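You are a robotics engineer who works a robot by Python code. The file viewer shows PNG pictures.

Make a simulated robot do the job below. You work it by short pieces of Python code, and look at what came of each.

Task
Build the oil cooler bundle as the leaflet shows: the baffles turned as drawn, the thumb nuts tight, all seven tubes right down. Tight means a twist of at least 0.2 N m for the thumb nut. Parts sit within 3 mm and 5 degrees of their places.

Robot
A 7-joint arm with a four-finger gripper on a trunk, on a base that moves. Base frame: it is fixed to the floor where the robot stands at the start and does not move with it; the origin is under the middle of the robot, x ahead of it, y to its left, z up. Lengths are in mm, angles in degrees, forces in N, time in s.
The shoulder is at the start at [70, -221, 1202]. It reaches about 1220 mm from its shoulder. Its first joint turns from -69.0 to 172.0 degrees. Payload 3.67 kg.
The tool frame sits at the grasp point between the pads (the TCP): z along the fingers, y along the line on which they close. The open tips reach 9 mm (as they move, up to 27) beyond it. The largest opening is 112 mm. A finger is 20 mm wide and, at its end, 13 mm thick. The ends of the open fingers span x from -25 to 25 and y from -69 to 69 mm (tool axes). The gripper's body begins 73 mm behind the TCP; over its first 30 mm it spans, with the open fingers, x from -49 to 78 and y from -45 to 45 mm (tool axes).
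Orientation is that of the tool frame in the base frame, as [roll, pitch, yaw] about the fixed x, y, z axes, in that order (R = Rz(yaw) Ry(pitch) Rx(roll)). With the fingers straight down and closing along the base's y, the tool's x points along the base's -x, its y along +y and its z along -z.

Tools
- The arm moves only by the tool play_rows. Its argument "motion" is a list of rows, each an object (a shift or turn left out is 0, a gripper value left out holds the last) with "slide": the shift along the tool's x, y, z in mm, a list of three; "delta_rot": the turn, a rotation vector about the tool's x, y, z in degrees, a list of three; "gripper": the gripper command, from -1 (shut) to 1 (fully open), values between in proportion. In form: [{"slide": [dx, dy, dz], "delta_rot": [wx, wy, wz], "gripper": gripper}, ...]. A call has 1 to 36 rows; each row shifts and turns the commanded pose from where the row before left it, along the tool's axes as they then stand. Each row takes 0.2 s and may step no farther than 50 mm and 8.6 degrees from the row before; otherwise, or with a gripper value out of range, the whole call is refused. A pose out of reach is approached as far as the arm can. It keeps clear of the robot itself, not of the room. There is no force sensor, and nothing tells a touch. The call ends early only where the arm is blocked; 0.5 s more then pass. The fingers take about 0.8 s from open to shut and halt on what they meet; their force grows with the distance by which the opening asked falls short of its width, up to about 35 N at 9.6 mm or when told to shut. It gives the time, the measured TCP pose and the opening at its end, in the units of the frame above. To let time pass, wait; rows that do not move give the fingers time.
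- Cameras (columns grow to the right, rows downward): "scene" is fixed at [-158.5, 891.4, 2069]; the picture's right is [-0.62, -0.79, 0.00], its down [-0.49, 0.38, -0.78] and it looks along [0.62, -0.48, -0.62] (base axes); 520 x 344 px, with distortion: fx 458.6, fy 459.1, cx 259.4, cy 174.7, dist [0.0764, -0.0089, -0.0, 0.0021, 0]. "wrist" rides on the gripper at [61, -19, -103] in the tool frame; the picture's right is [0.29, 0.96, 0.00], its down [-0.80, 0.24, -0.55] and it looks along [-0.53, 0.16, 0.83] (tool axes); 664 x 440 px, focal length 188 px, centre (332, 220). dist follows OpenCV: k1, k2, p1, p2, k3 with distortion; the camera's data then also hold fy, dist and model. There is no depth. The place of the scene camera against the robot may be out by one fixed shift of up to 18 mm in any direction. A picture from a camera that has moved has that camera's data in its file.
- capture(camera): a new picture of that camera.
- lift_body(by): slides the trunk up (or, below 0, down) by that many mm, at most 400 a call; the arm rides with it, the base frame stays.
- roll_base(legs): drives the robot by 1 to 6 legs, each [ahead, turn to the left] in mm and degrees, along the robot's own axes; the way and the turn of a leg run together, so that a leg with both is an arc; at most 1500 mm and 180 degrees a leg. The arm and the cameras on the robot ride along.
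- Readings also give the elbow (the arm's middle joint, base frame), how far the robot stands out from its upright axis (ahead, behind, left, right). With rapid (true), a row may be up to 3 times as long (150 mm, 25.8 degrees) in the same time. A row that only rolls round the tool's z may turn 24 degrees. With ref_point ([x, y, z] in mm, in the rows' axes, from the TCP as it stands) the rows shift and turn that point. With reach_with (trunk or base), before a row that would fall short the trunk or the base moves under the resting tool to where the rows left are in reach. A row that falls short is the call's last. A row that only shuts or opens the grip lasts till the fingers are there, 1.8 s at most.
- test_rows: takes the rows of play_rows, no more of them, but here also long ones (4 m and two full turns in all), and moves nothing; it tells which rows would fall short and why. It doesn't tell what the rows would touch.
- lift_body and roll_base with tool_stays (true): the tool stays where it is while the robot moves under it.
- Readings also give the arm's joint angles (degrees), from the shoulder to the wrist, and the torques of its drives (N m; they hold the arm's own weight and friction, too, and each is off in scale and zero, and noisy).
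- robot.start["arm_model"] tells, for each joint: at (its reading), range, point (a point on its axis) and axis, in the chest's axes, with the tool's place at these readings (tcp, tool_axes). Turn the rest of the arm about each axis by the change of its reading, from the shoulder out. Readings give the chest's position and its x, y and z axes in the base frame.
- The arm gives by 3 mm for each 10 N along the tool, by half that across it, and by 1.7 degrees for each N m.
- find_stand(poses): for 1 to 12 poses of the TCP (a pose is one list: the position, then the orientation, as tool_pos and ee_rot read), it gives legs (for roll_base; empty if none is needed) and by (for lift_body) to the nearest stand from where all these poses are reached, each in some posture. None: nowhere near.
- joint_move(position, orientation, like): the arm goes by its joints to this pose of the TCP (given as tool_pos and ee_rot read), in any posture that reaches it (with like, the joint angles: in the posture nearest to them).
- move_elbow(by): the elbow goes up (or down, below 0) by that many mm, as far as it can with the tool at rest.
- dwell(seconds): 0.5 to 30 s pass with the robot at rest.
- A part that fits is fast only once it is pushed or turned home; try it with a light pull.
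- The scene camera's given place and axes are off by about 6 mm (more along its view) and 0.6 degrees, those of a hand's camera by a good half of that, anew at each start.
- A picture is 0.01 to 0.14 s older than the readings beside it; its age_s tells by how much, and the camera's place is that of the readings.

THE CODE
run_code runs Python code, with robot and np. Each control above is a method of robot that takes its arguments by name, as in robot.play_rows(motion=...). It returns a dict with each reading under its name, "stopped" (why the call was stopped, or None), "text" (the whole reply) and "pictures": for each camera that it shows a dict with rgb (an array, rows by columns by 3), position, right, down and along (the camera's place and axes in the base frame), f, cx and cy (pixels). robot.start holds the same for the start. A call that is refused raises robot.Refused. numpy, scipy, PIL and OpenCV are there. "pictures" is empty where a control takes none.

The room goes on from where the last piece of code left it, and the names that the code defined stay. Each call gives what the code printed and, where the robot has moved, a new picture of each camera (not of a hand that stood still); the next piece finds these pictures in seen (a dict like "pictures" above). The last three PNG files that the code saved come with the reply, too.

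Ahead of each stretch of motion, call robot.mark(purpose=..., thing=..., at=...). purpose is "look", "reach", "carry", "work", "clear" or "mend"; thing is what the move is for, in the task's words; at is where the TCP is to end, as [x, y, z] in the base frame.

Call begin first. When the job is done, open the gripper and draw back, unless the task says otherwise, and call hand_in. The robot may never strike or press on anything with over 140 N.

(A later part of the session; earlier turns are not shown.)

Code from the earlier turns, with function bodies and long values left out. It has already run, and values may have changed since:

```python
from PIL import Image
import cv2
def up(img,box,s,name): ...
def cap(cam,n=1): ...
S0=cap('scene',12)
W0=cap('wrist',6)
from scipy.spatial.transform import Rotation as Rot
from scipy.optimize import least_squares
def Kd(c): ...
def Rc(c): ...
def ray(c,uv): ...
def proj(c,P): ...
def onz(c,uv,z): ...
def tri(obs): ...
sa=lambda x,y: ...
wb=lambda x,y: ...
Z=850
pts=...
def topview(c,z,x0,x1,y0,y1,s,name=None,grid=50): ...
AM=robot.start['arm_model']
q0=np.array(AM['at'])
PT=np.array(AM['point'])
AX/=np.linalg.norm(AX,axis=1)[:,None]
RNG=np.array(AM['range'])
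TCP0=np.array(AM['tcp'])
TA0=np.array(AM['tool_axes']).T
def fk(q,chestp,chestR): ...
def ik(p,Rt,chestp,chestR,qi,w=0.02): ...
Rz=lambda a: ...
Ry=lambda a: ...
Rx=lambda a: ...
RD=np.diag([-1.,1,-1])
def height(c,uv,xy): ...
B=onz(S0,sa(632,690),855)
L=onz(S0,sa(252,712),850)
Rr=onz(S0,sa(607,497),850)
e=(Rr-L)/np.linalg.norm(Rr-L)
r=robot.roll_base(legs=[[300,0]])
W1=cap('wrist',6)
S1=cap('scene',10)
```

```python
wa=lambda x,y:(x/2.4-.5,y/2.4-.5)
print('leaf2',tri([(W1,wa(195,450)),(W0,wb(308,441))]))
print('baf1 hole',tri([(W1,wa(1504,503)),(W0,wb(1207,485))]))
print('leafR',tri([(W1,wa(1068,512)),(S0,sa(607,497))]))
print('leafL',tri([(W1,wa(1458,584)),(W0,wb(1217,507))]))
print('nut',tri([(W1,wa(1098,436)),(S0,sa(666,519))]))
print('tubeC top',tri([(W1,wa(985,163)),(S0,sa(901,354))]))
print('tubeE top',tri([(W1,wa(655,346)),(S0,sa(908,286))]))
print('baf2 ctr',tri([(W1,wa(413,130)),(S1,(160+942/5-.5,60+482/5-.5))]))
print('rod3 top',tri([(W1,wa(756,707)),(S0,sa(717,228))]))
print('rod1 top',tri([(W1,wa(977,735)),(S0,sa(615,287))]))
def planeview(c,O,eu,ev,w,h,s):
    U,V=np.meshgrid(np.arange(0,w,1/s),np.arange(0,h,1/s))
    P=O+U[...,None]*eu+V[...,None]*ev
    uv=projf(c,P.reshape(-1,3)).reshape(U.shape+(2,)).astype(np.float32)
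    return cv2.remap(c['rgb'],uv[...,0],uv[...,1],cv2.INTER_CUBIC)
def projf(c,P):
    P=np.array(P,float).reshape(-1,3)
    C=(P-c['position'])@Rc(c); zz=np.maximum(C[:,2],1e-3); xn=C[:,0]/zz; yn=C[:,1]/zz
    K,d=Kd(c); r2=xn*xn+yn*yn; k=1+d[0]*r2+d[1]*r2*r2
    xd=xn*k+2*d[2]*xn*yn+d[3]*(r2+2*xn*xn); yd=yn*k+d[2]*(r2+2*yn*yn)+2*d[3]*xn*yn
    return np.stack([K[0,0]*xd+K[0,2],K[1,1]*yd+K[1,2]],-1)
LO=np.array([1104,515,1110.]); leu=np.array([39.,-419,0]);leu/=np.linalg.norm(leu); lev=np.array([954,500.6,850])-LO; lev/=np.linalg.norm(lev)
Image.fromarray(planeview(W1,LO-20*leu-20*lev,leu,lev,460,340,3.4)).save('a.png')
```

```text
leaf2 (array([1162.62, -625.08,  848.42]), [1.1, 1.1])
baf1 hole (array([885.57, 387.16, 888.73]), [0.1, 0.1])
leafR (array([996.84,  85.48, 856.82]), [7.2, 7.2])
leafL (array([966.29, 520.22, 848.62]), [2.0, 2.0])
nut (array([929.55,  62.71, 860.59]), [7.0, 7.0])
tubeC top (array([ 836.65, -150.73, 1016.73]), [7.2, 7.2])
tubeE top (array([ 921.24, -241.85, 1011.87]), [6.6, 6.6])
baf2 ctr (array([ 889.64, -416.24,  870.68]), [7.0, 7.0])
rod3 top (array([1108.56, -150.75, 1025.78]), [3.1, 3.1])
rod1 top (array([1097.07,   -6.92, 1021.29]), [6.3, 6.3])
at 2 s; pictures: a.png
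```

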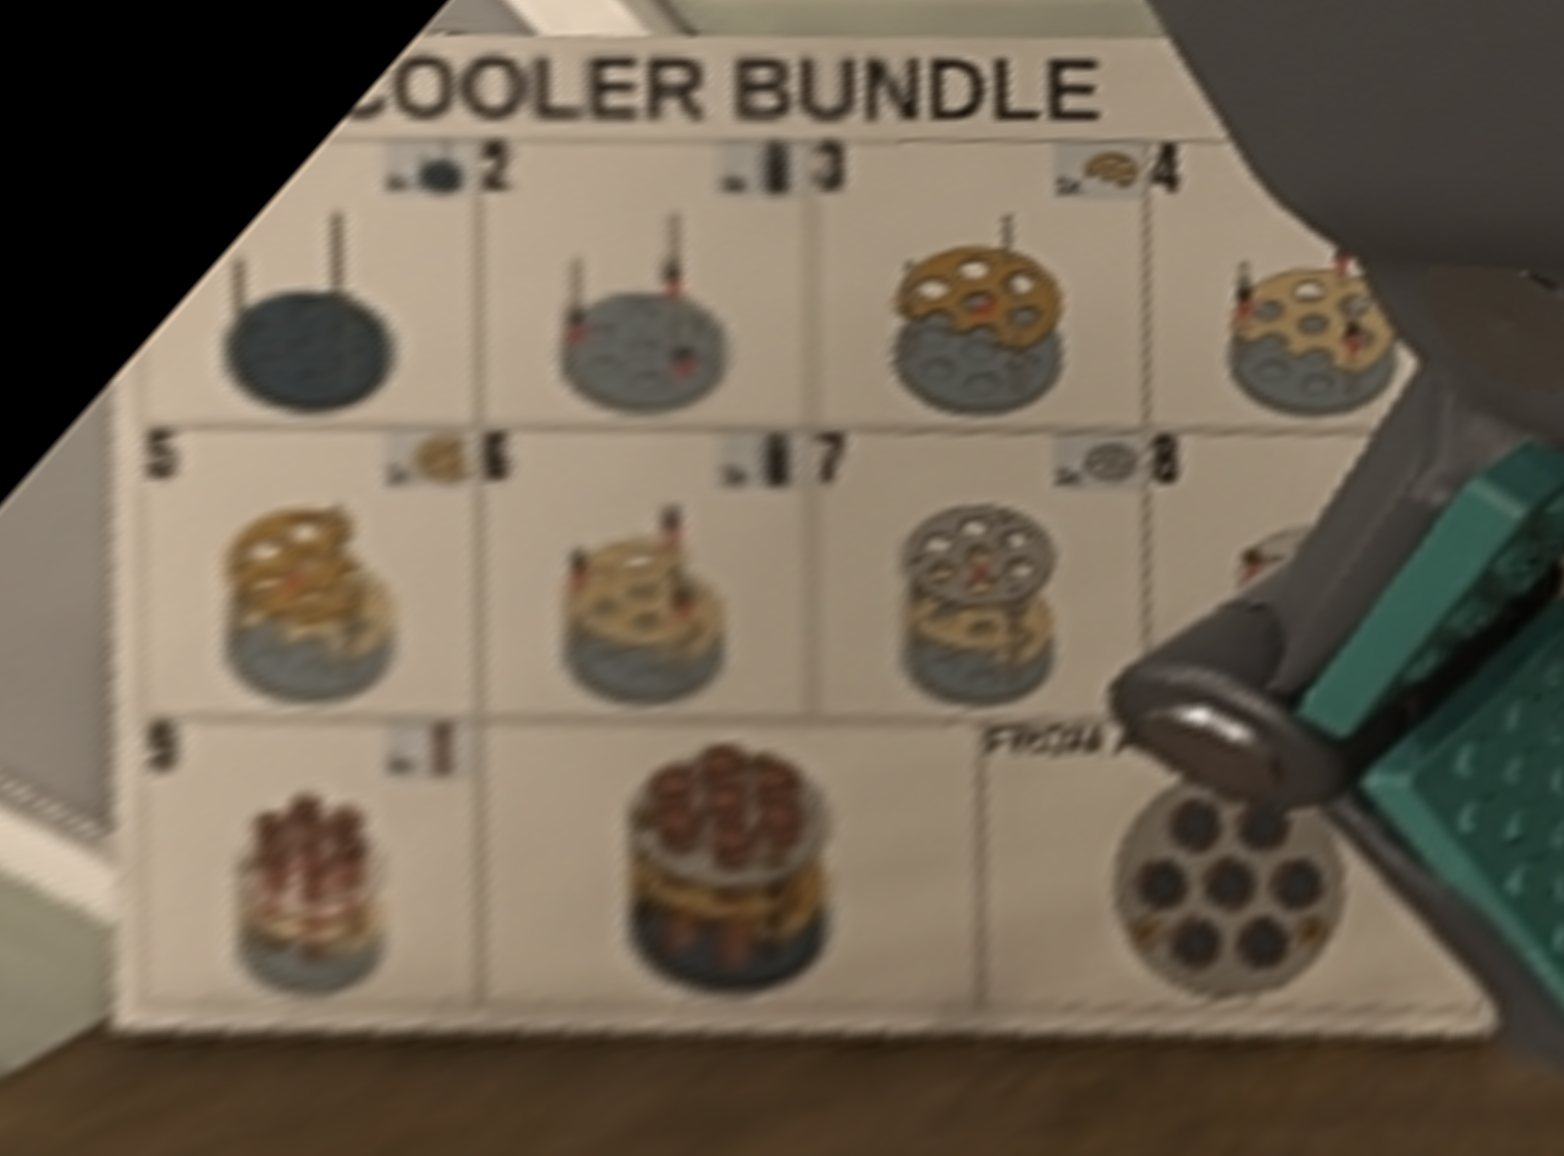

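```python
from scipy.spatial.transform import Slerp
def Rof(r): return Rot.from_euler('xyz',r['ee_rot'],degrees=True).as_matrix()
def eul(R): return Rot.from_matrix(R).as_euler('xyz',degrees=True)
last=r
CMD={'p':np.array(r['tool_pos'],float),'R':Rof(r),'w':112.}
gw=lambda w: float(np.clip(w/56-1,-1,1))
def mkrows(wps,start=None):
    """wps: list of dict(p,R,w,v (mm a row),a (deg a row),n)"""
    st=start or CMD
    p,R,w=st['p'].copy(),st['R'].copy(),st['w']; rows=[]
    for k in wps:
        p1=np.array(k.get('p',p),float); R1=k.get('R',R); w1=k.get('w',w)
        rv=Rot.from_matrix(R.T@R1).as_rotvec()
        if 'rv' in k: rv=np.radians(k['rv']); R1=R@Rot.from_rotvec(rv).as_matrix()
        n=max(k.get('n',1),int(np.ceil(np.linalg.norm(p1-p)/k.get('v',45)-1e-9)),int(np.ceil(np.degrees(np.linalg.norm(rv))/k.get('a',8.2)-1e-9)))
        dR=Rot.from_rotvec(rv/n).as_matrix(); dp=(p1-p)/n; w0=w
        for i in range(n):
            wi=w0+(w1-w0)*(i+1)/n
            rows.append({'slide':(R.T@dp).tolist(),'delta_rot':np.degrees(rv/n).tolist(),'gripper':gw(wi)})
            R=R@dR; p=p+dp
        w=w1
    return rows,{'p':p,'R':R,'w':w}
LOG=[]
def rep(r):
    e=np.array(r['tool_pos'])-CMD['p']; a=np.degrees(Rot.from_matrix(Rof(r)@CMD['R'].T).as_rotvec())
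    print('t',r['time_s'],'pos',r['tool_pos'],'rot',r['ee_rot'],'w',r['width'],'| err',e,a,'| stopped',r['stopped'])
    print('   q',r['joint angles'],'tq',r['joint torques'],'elbow',r['elbow'],'chest',r['chest position'])
def go(wps,purpose=None,thing=None,**kw):
    global last
    rows,end=mkrows(wps)
    if purpose: robot.mark(purpose=purpose,thing=thing,at=[round(float(x),1) for x in end['p']])
    for i in range(0,len(rows),36):
        r=robot.play_rows(motion=rows[i:i+36],**kw)
        if r['stopped']: break
    last=r; CMD.update(end); rep(r)
    LOG.append((dict(CMD),{k:v for k,v in r.items() if k!='pictures'}))
    if r['stopped']: print(r['text'])
    return r
def test(wps,start=None):
    rows,end=mkrows(wps,start); t=robot.test_rows(motion=rows); print(len(rows),t['text']); return t
VW={}
def snap(name,n=4):
    c=cap('wrist',n); c['tp']=np.array(last['tool_pos'],float); c['tR']=Rof(last); c['cmdp']=CMD['p'].copy(); c['cmdR']=CMD['R'].copy(); c['w']=last['width']; VW[name]=c; return c
c=W1; c['tp']=np.array(r['tool_pos'],float); c['tR']=Rof(r); c['cmdp']=CMD['p'].copy(); c['cmdR']=CMD['R'].copy(); c['w']=112; VW['W1']=c
c=W0; c['tp']=np.array(robot.start['tool_pos'],float); c['tR']=Rof(robot.start); VW['W0']=c
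for k,c in VW.items(): print(k,c['tR'].T@(c['position']-c['tp']),(c['tR'].T@Rc(c)).T.round(4).tolist())
RS=Rz(5)@RD
test([dict(p=[900,20,1105],R=RS,w=60),dict(p=[860,170,1080],w=34),dict(p=[860,170,1000])])
go([dict(p=[900,20,1105],R=RS,w=60)],'reach','spacer')
c=snap('W2'); up(c['rgb'],(0,0,664,440),2.4,'a.png')
```

```text
W1 [  61.82  -17.79 -101.58] [[0.2864, 0.9581, -0.0007], [-0.7963, 0.2376, -0.5562], [-0.5329, 0.1599, 0.831]]
W0 [  62.5  -18.6 -102.8] [[0.2885, 0.9575, -0.0013], [-0.7978, 0.2397, -0.5533], [-0.5294, 0.1607, 0.833]]
11 every row is in reach
t 4.0 pos [897.4, 18.2, 1103.8] rot [180.0, 0.2, -175.1] w 60.0 | err [-2.6 -1.8 -1.2] [ 0.02 -0.2  -0.1 ] | stopped None
   q [156.9, -4.7, 26.2, 116.8, -9.6, -40.6, 28.4] tq [28.83, 7.26, 2.8, -17.5, 0.15, 0.05, -0.27] elbow [607.0, -161.1, 1666.2] chest [304.8, 0.3, 1202.8]
at 4 s; pictures: scene, wrist, a.png
```

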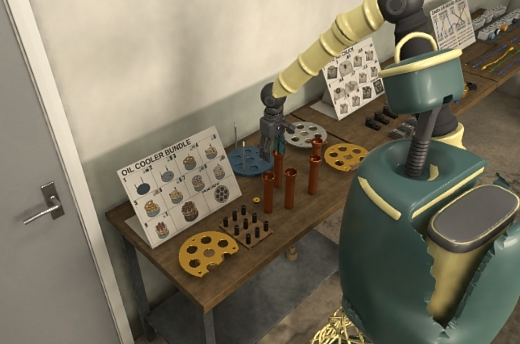

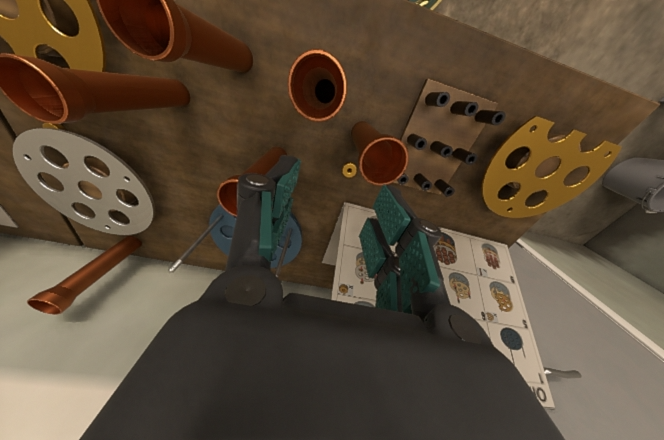

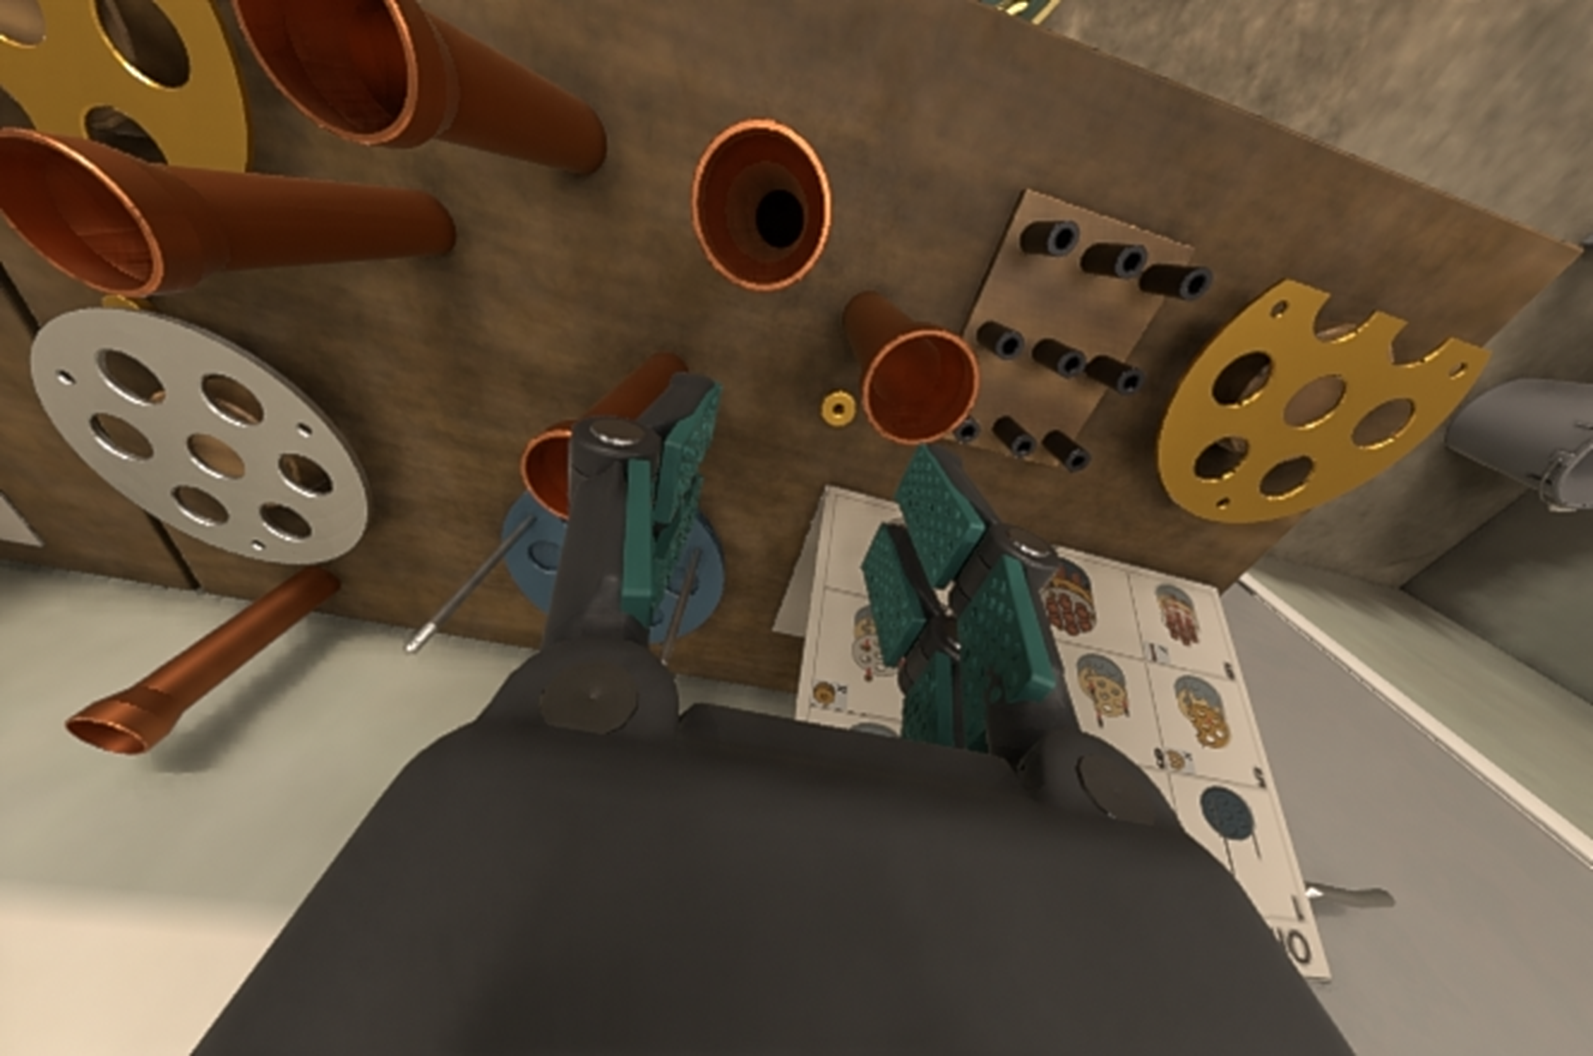

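```python
S2=cap('scene',10)
up(S0['rgb'],(320,0,520,180),7,'a.png')
up(S2['rgb'],(90,70,410,344),4.5,'b.png')
topview(VW['W2'],849,650,1400,-650,600,1.25,'c.png');
```

```text
at 4 s; pictures: a.png, b.png, c.png
```

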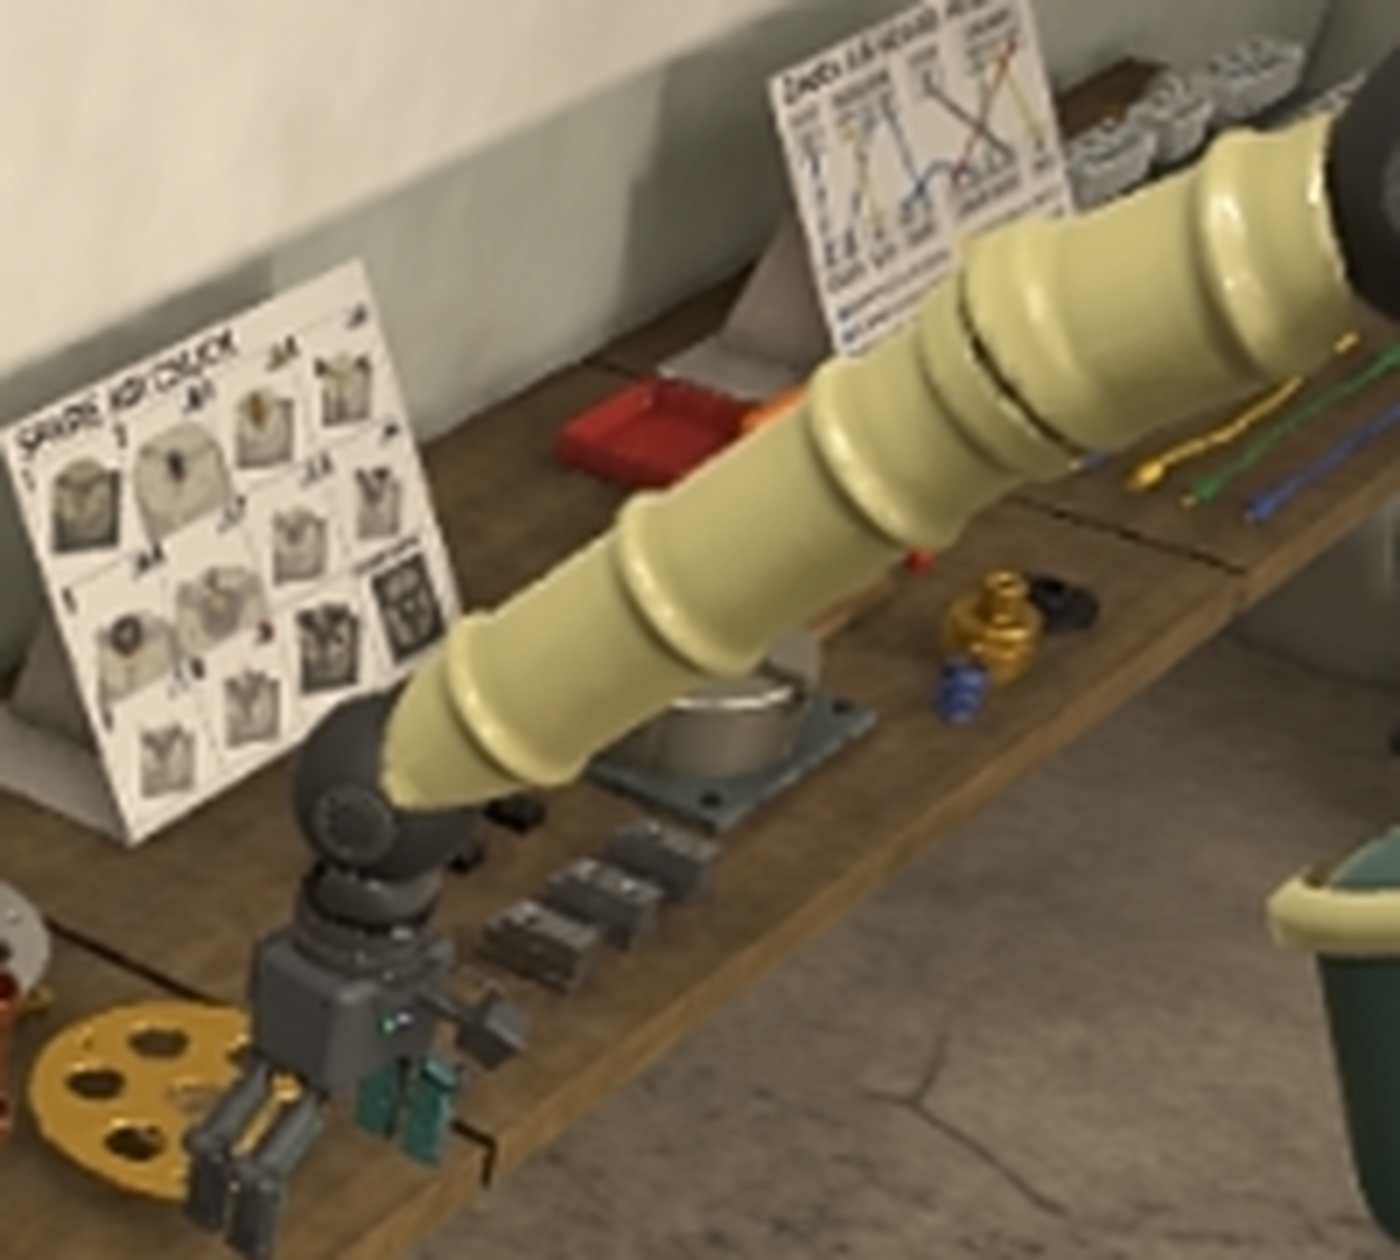

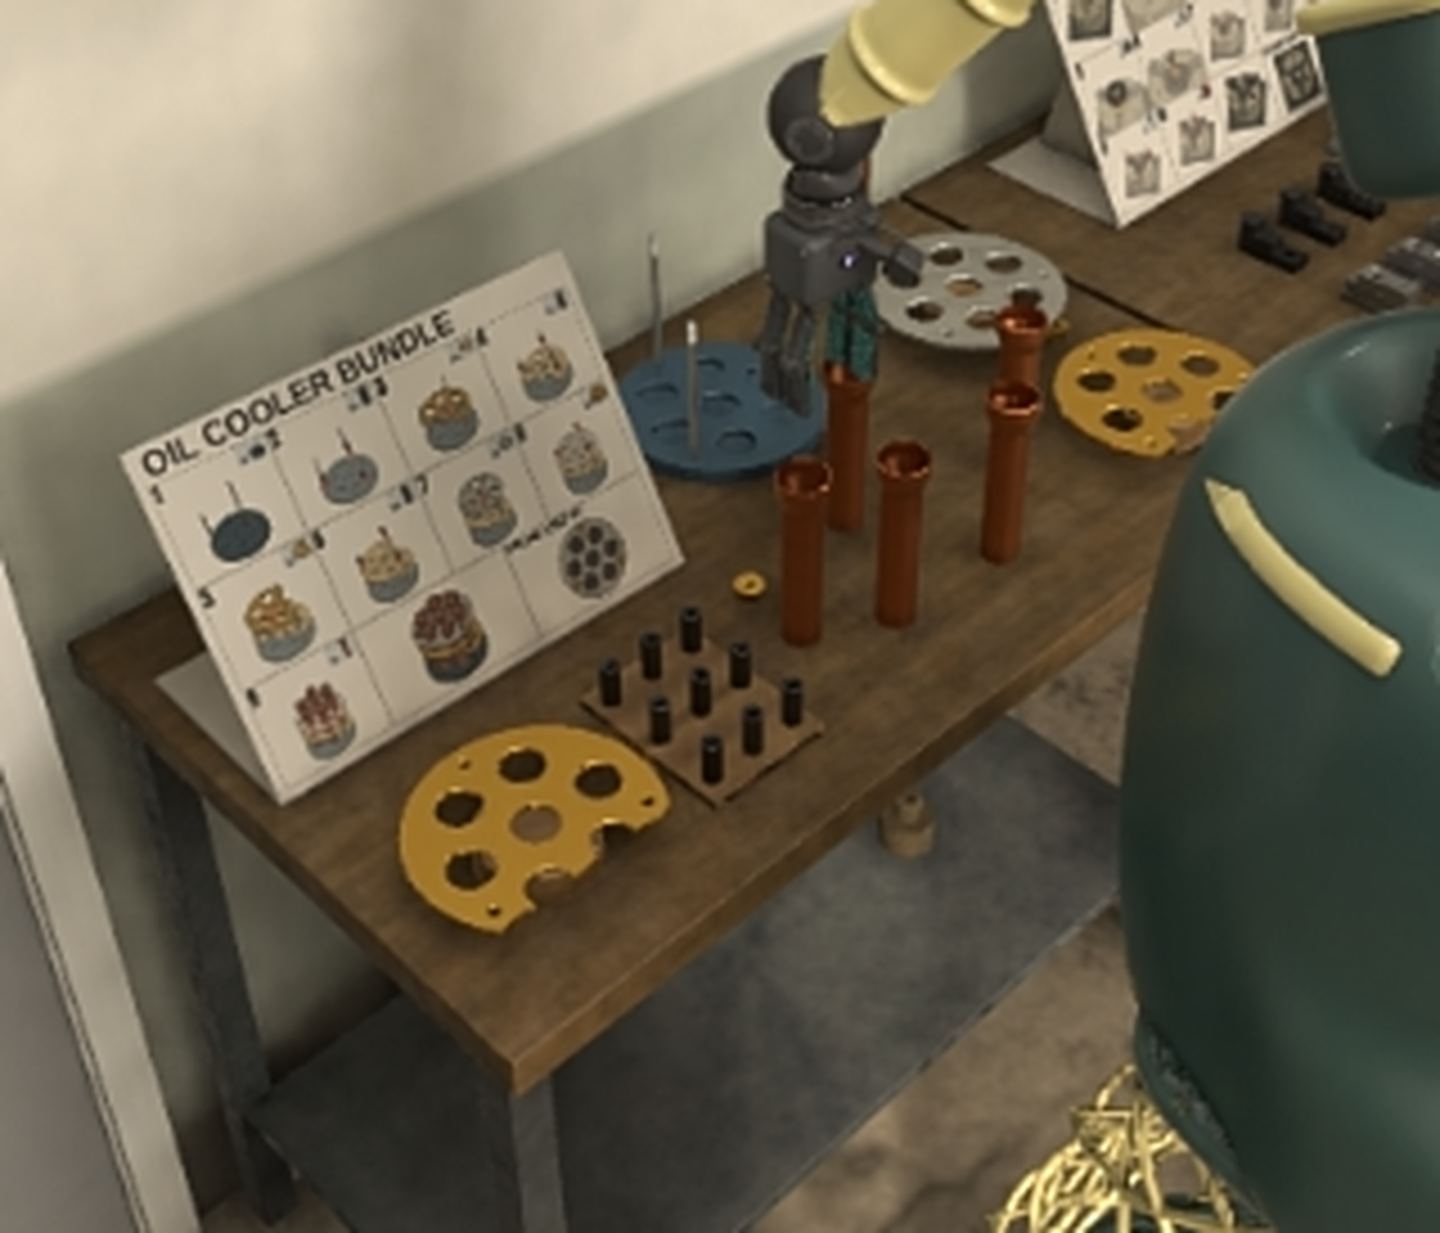

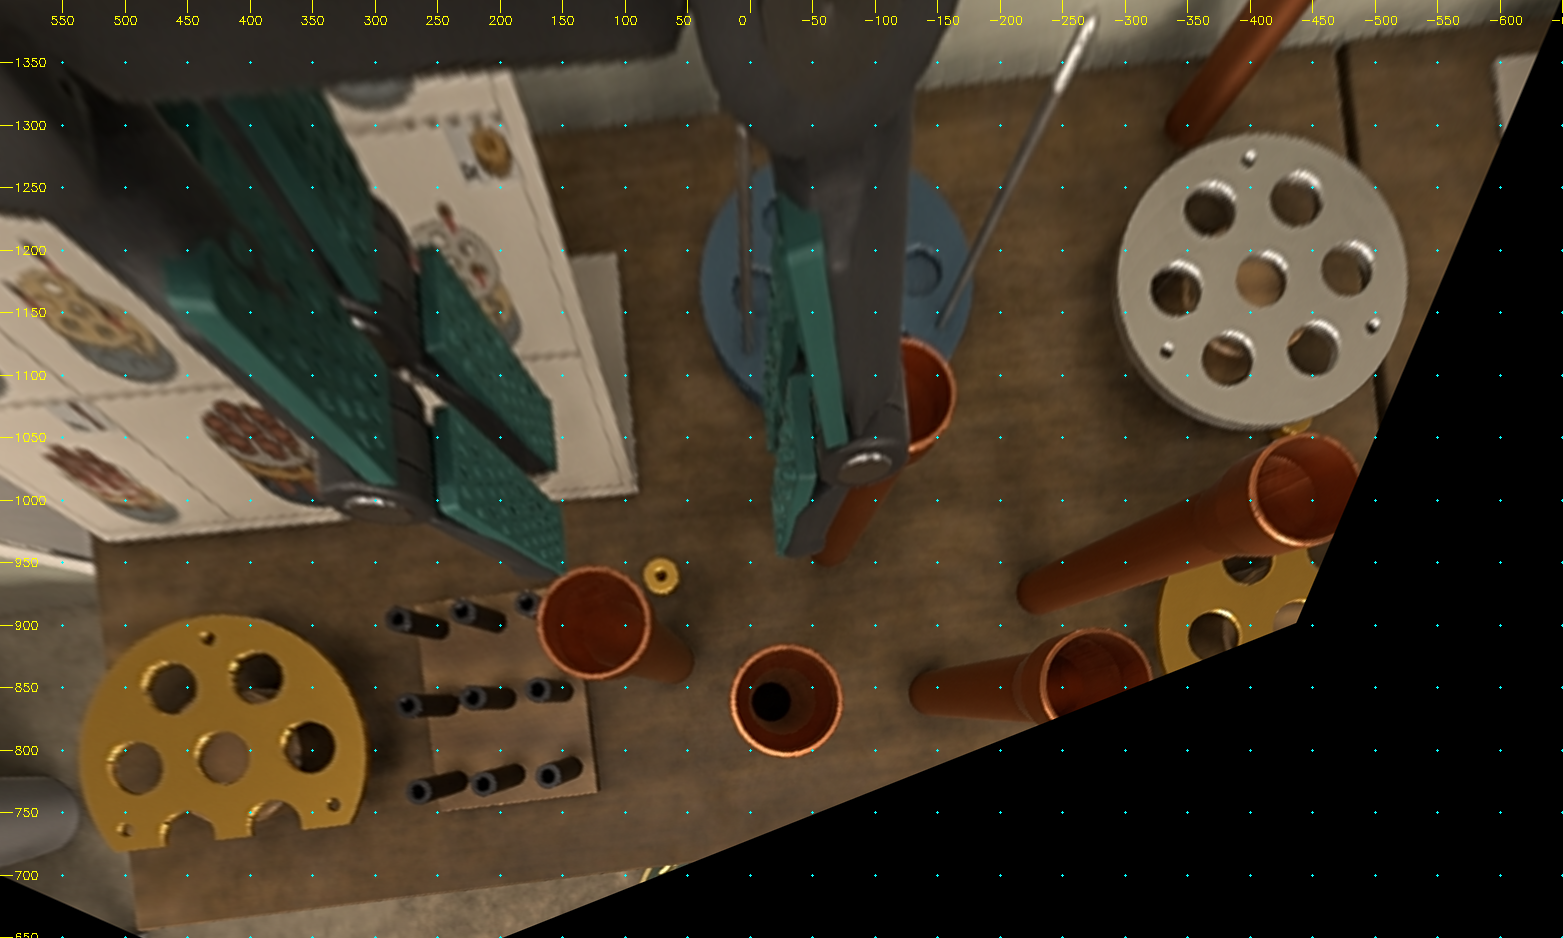

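```python
W2=VW['W2']
print(tri([(W1,wa(1546,288)),(W2,wa(1194,282))]),tri([(W1,wa(1479,273)),(W2,wa(1130,260))]),tri([(W1,wa(1255,450)),(W2,wa(966,430))]))
for uv in [(1063,237),(1130,260),(1194,282),(1008,343),(1072,363),(1129,381),(966,430),(1020,443),(1076,458)]: print(onz(W2,wa(*uv),893))
go([dict(p=[895,150,1075],w=40),dict(p=[898,193,1010],w=34),dict(p=[898,193,975])],'reach','spacer')
c=snap('W3'); up(c['rgb'],(0,0,664,440),2.4,'a.png')
Image.fromarray(planeview(c,LO+np.array([10,15,0])-20*leu-20*lev,leu,lev,460,340,3.4)).save('b.png')
```

```text
(array([777.68, 220.96, 904.56]), [0.2, 0.2]) (array([782.5 , 179.53, 901.9 ]), [0.3, 0.3]) (array([905.7 , 151.38, 898.21]), [0.0, 0.0])
[786.   140.23 893.  ]
[780.59 184.87 893.  ]
[775.19 229.59 893.  ]
[846.08 146.   893.  ]
[840.8  193.28 893.  ]
[835.98 237.4  893.  ]
[906.9  154.03 893.  ]
[900.75 196.63 893.  ]
[895.15 243.21 893.  ]
t 6.4 pos [896.0, 195.3, 974.9] rot [179.9, 0.3, -175.1] w 33.4 | err [-2.   2.3 -0.1] [ 0.13 -0.29 -0.1 ] | stopped None
   q [139.5, -14.7, 38.3, 105.2, -25.1, -36.6, 54.2] tq [34.8, 12.08, 6.85, -14.4, -0.09, -0.03, -0.24] elbow [716.5, -66.9, 1564.7] chest [305.4, -0.0, 1201.7]
at 6 s; pictures: scene, wrist, a.png, b.png
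```

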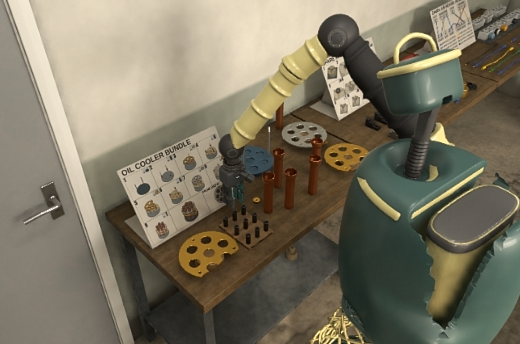

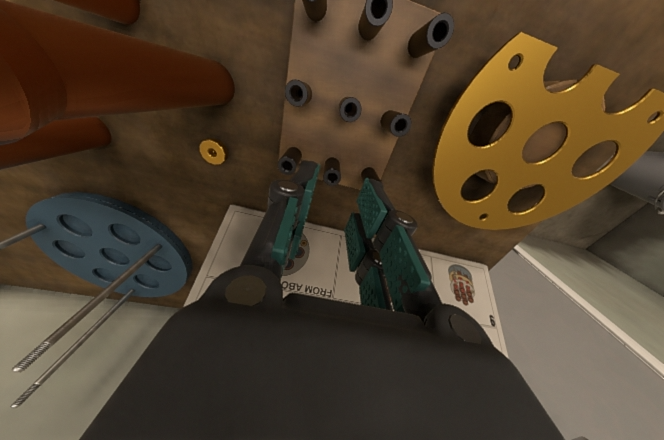

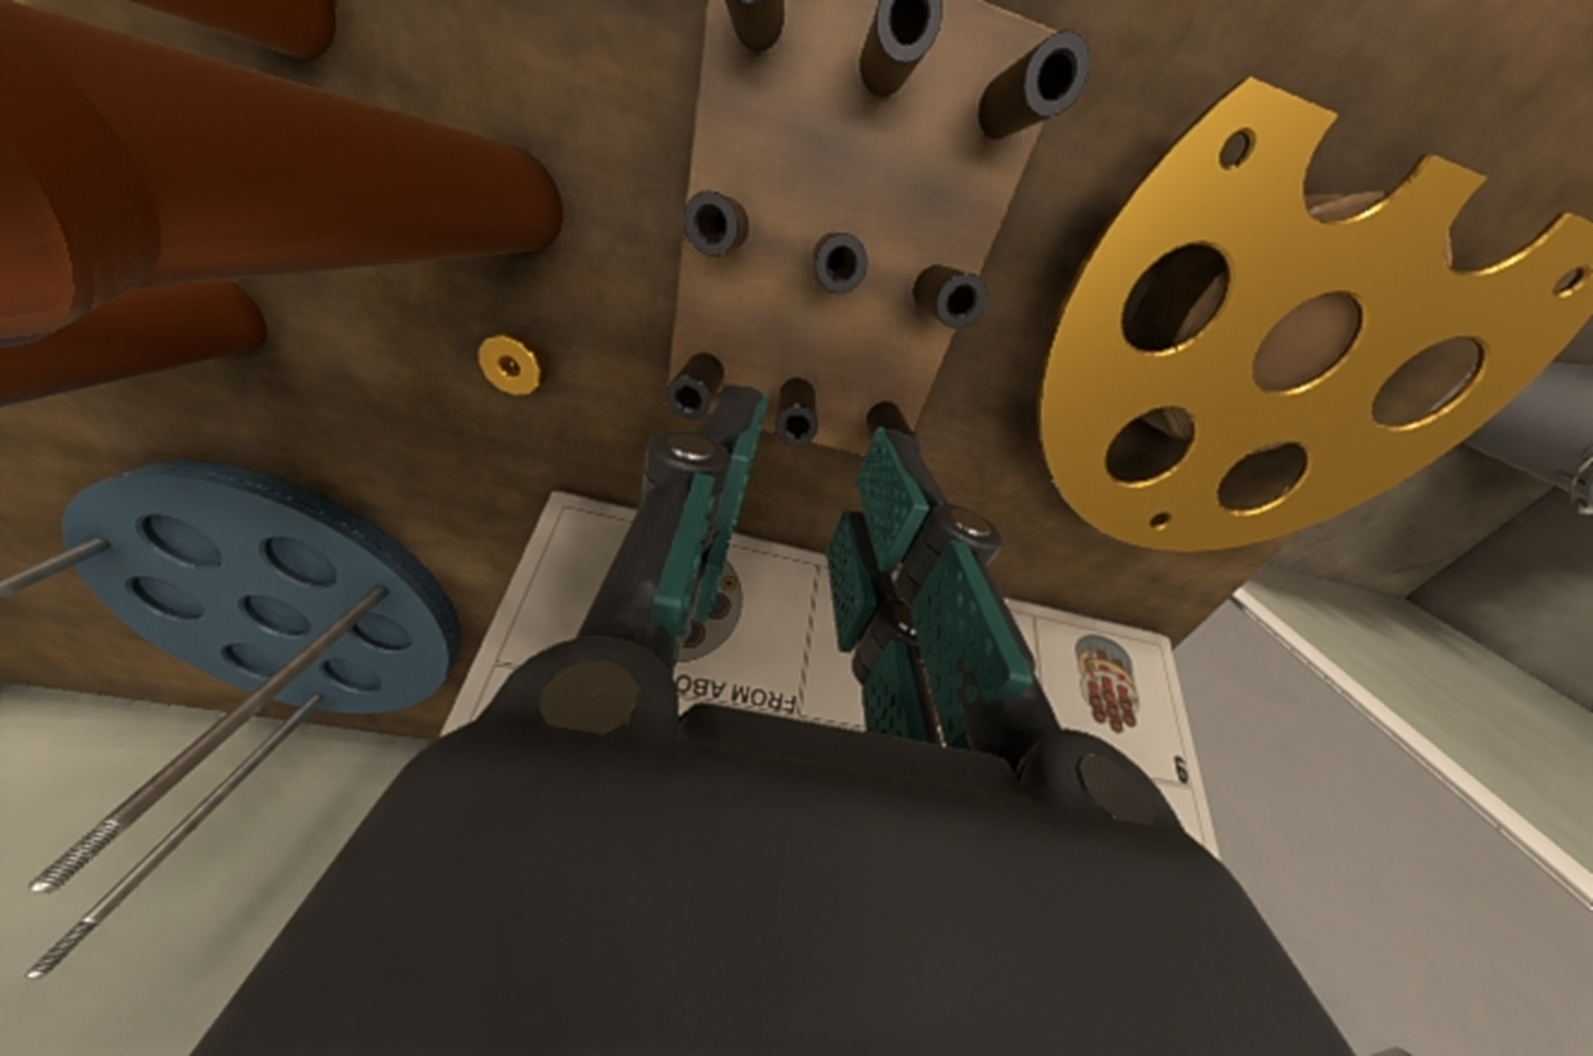

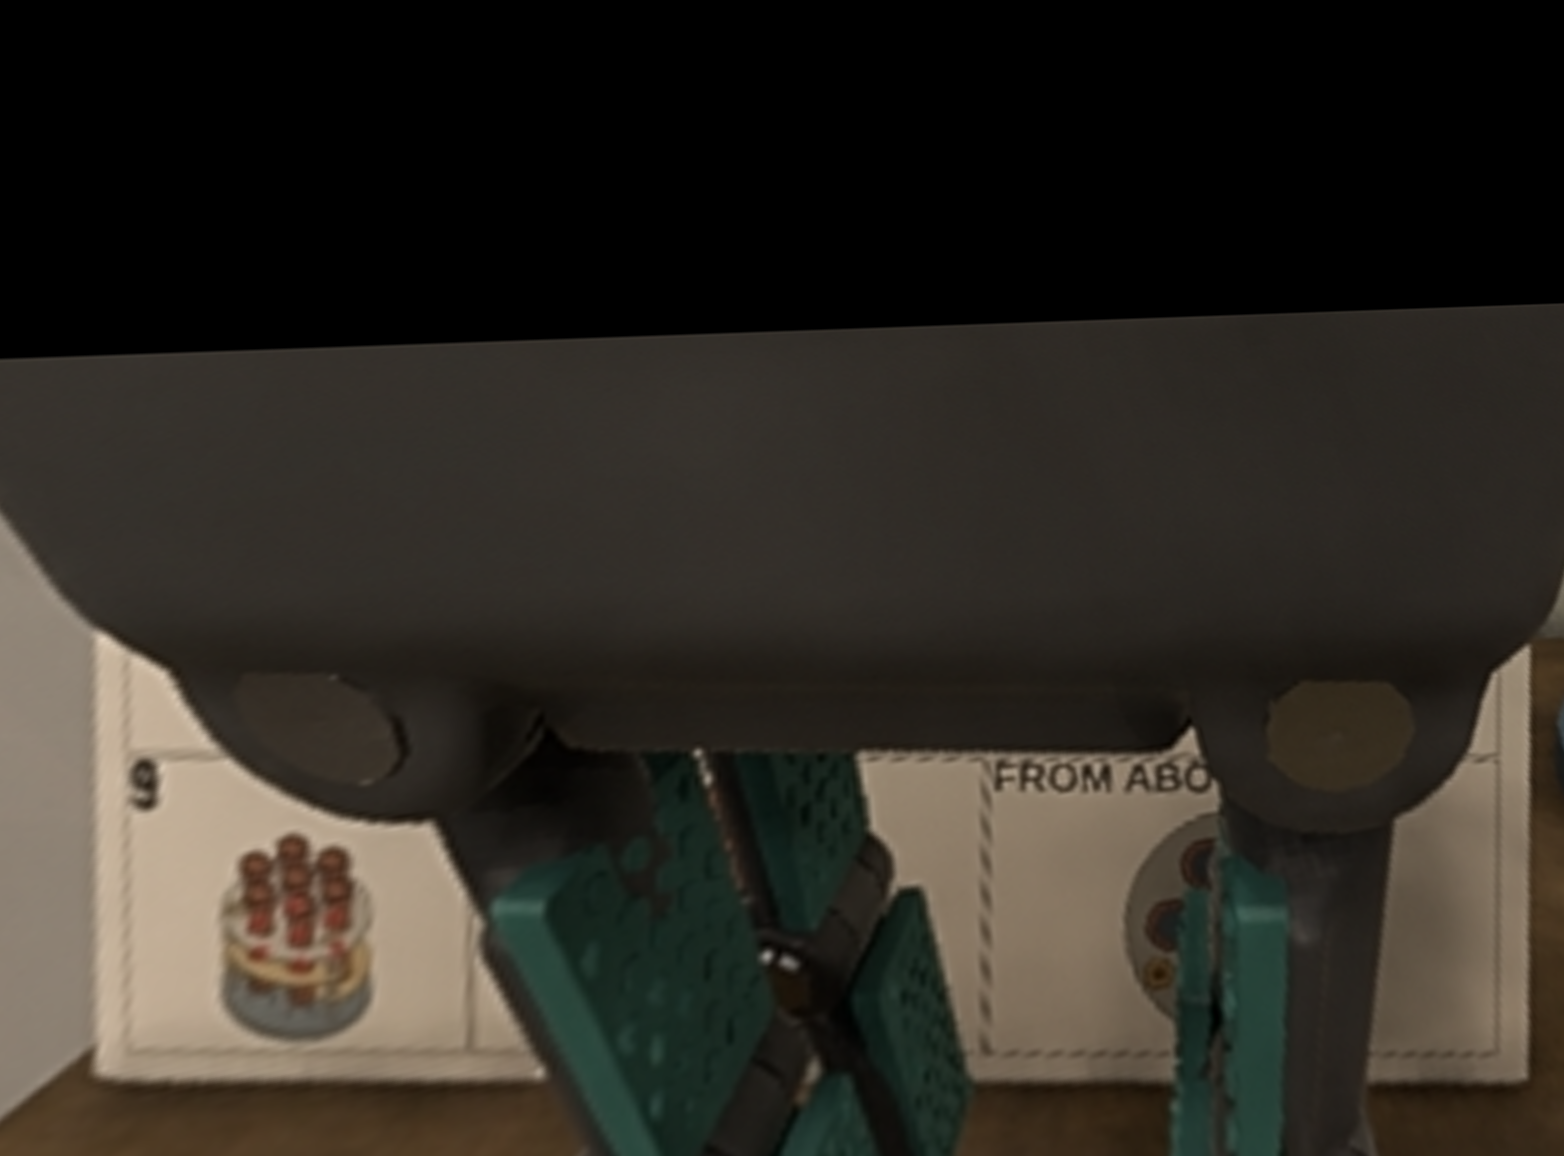

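```python
W3=snap('W3',10)
def crops(items,name,H=500):
    ims=[]
    for c,box in items:
        im=Image.fromarray(c['rgb']).crop(box); s=H/im.height; ims.append(np.array(im.resize((int(im.width*s),H),Image.BICUBIC)))
    Image.fromarray(np.hstack(ims)).save(name)
crops([(W3,(0,330,70,420)),(W3,(192,132,232,172)),(W3,(405,5,460,62))],'a.png',560)
crops([(W3,(270,140,420,300))],'b.png',1100)
crops([(W3,(425,20,664,235))],'c.png',1200)
```

```text
at 6 s; pictures: a.png, b.png, c.png
```

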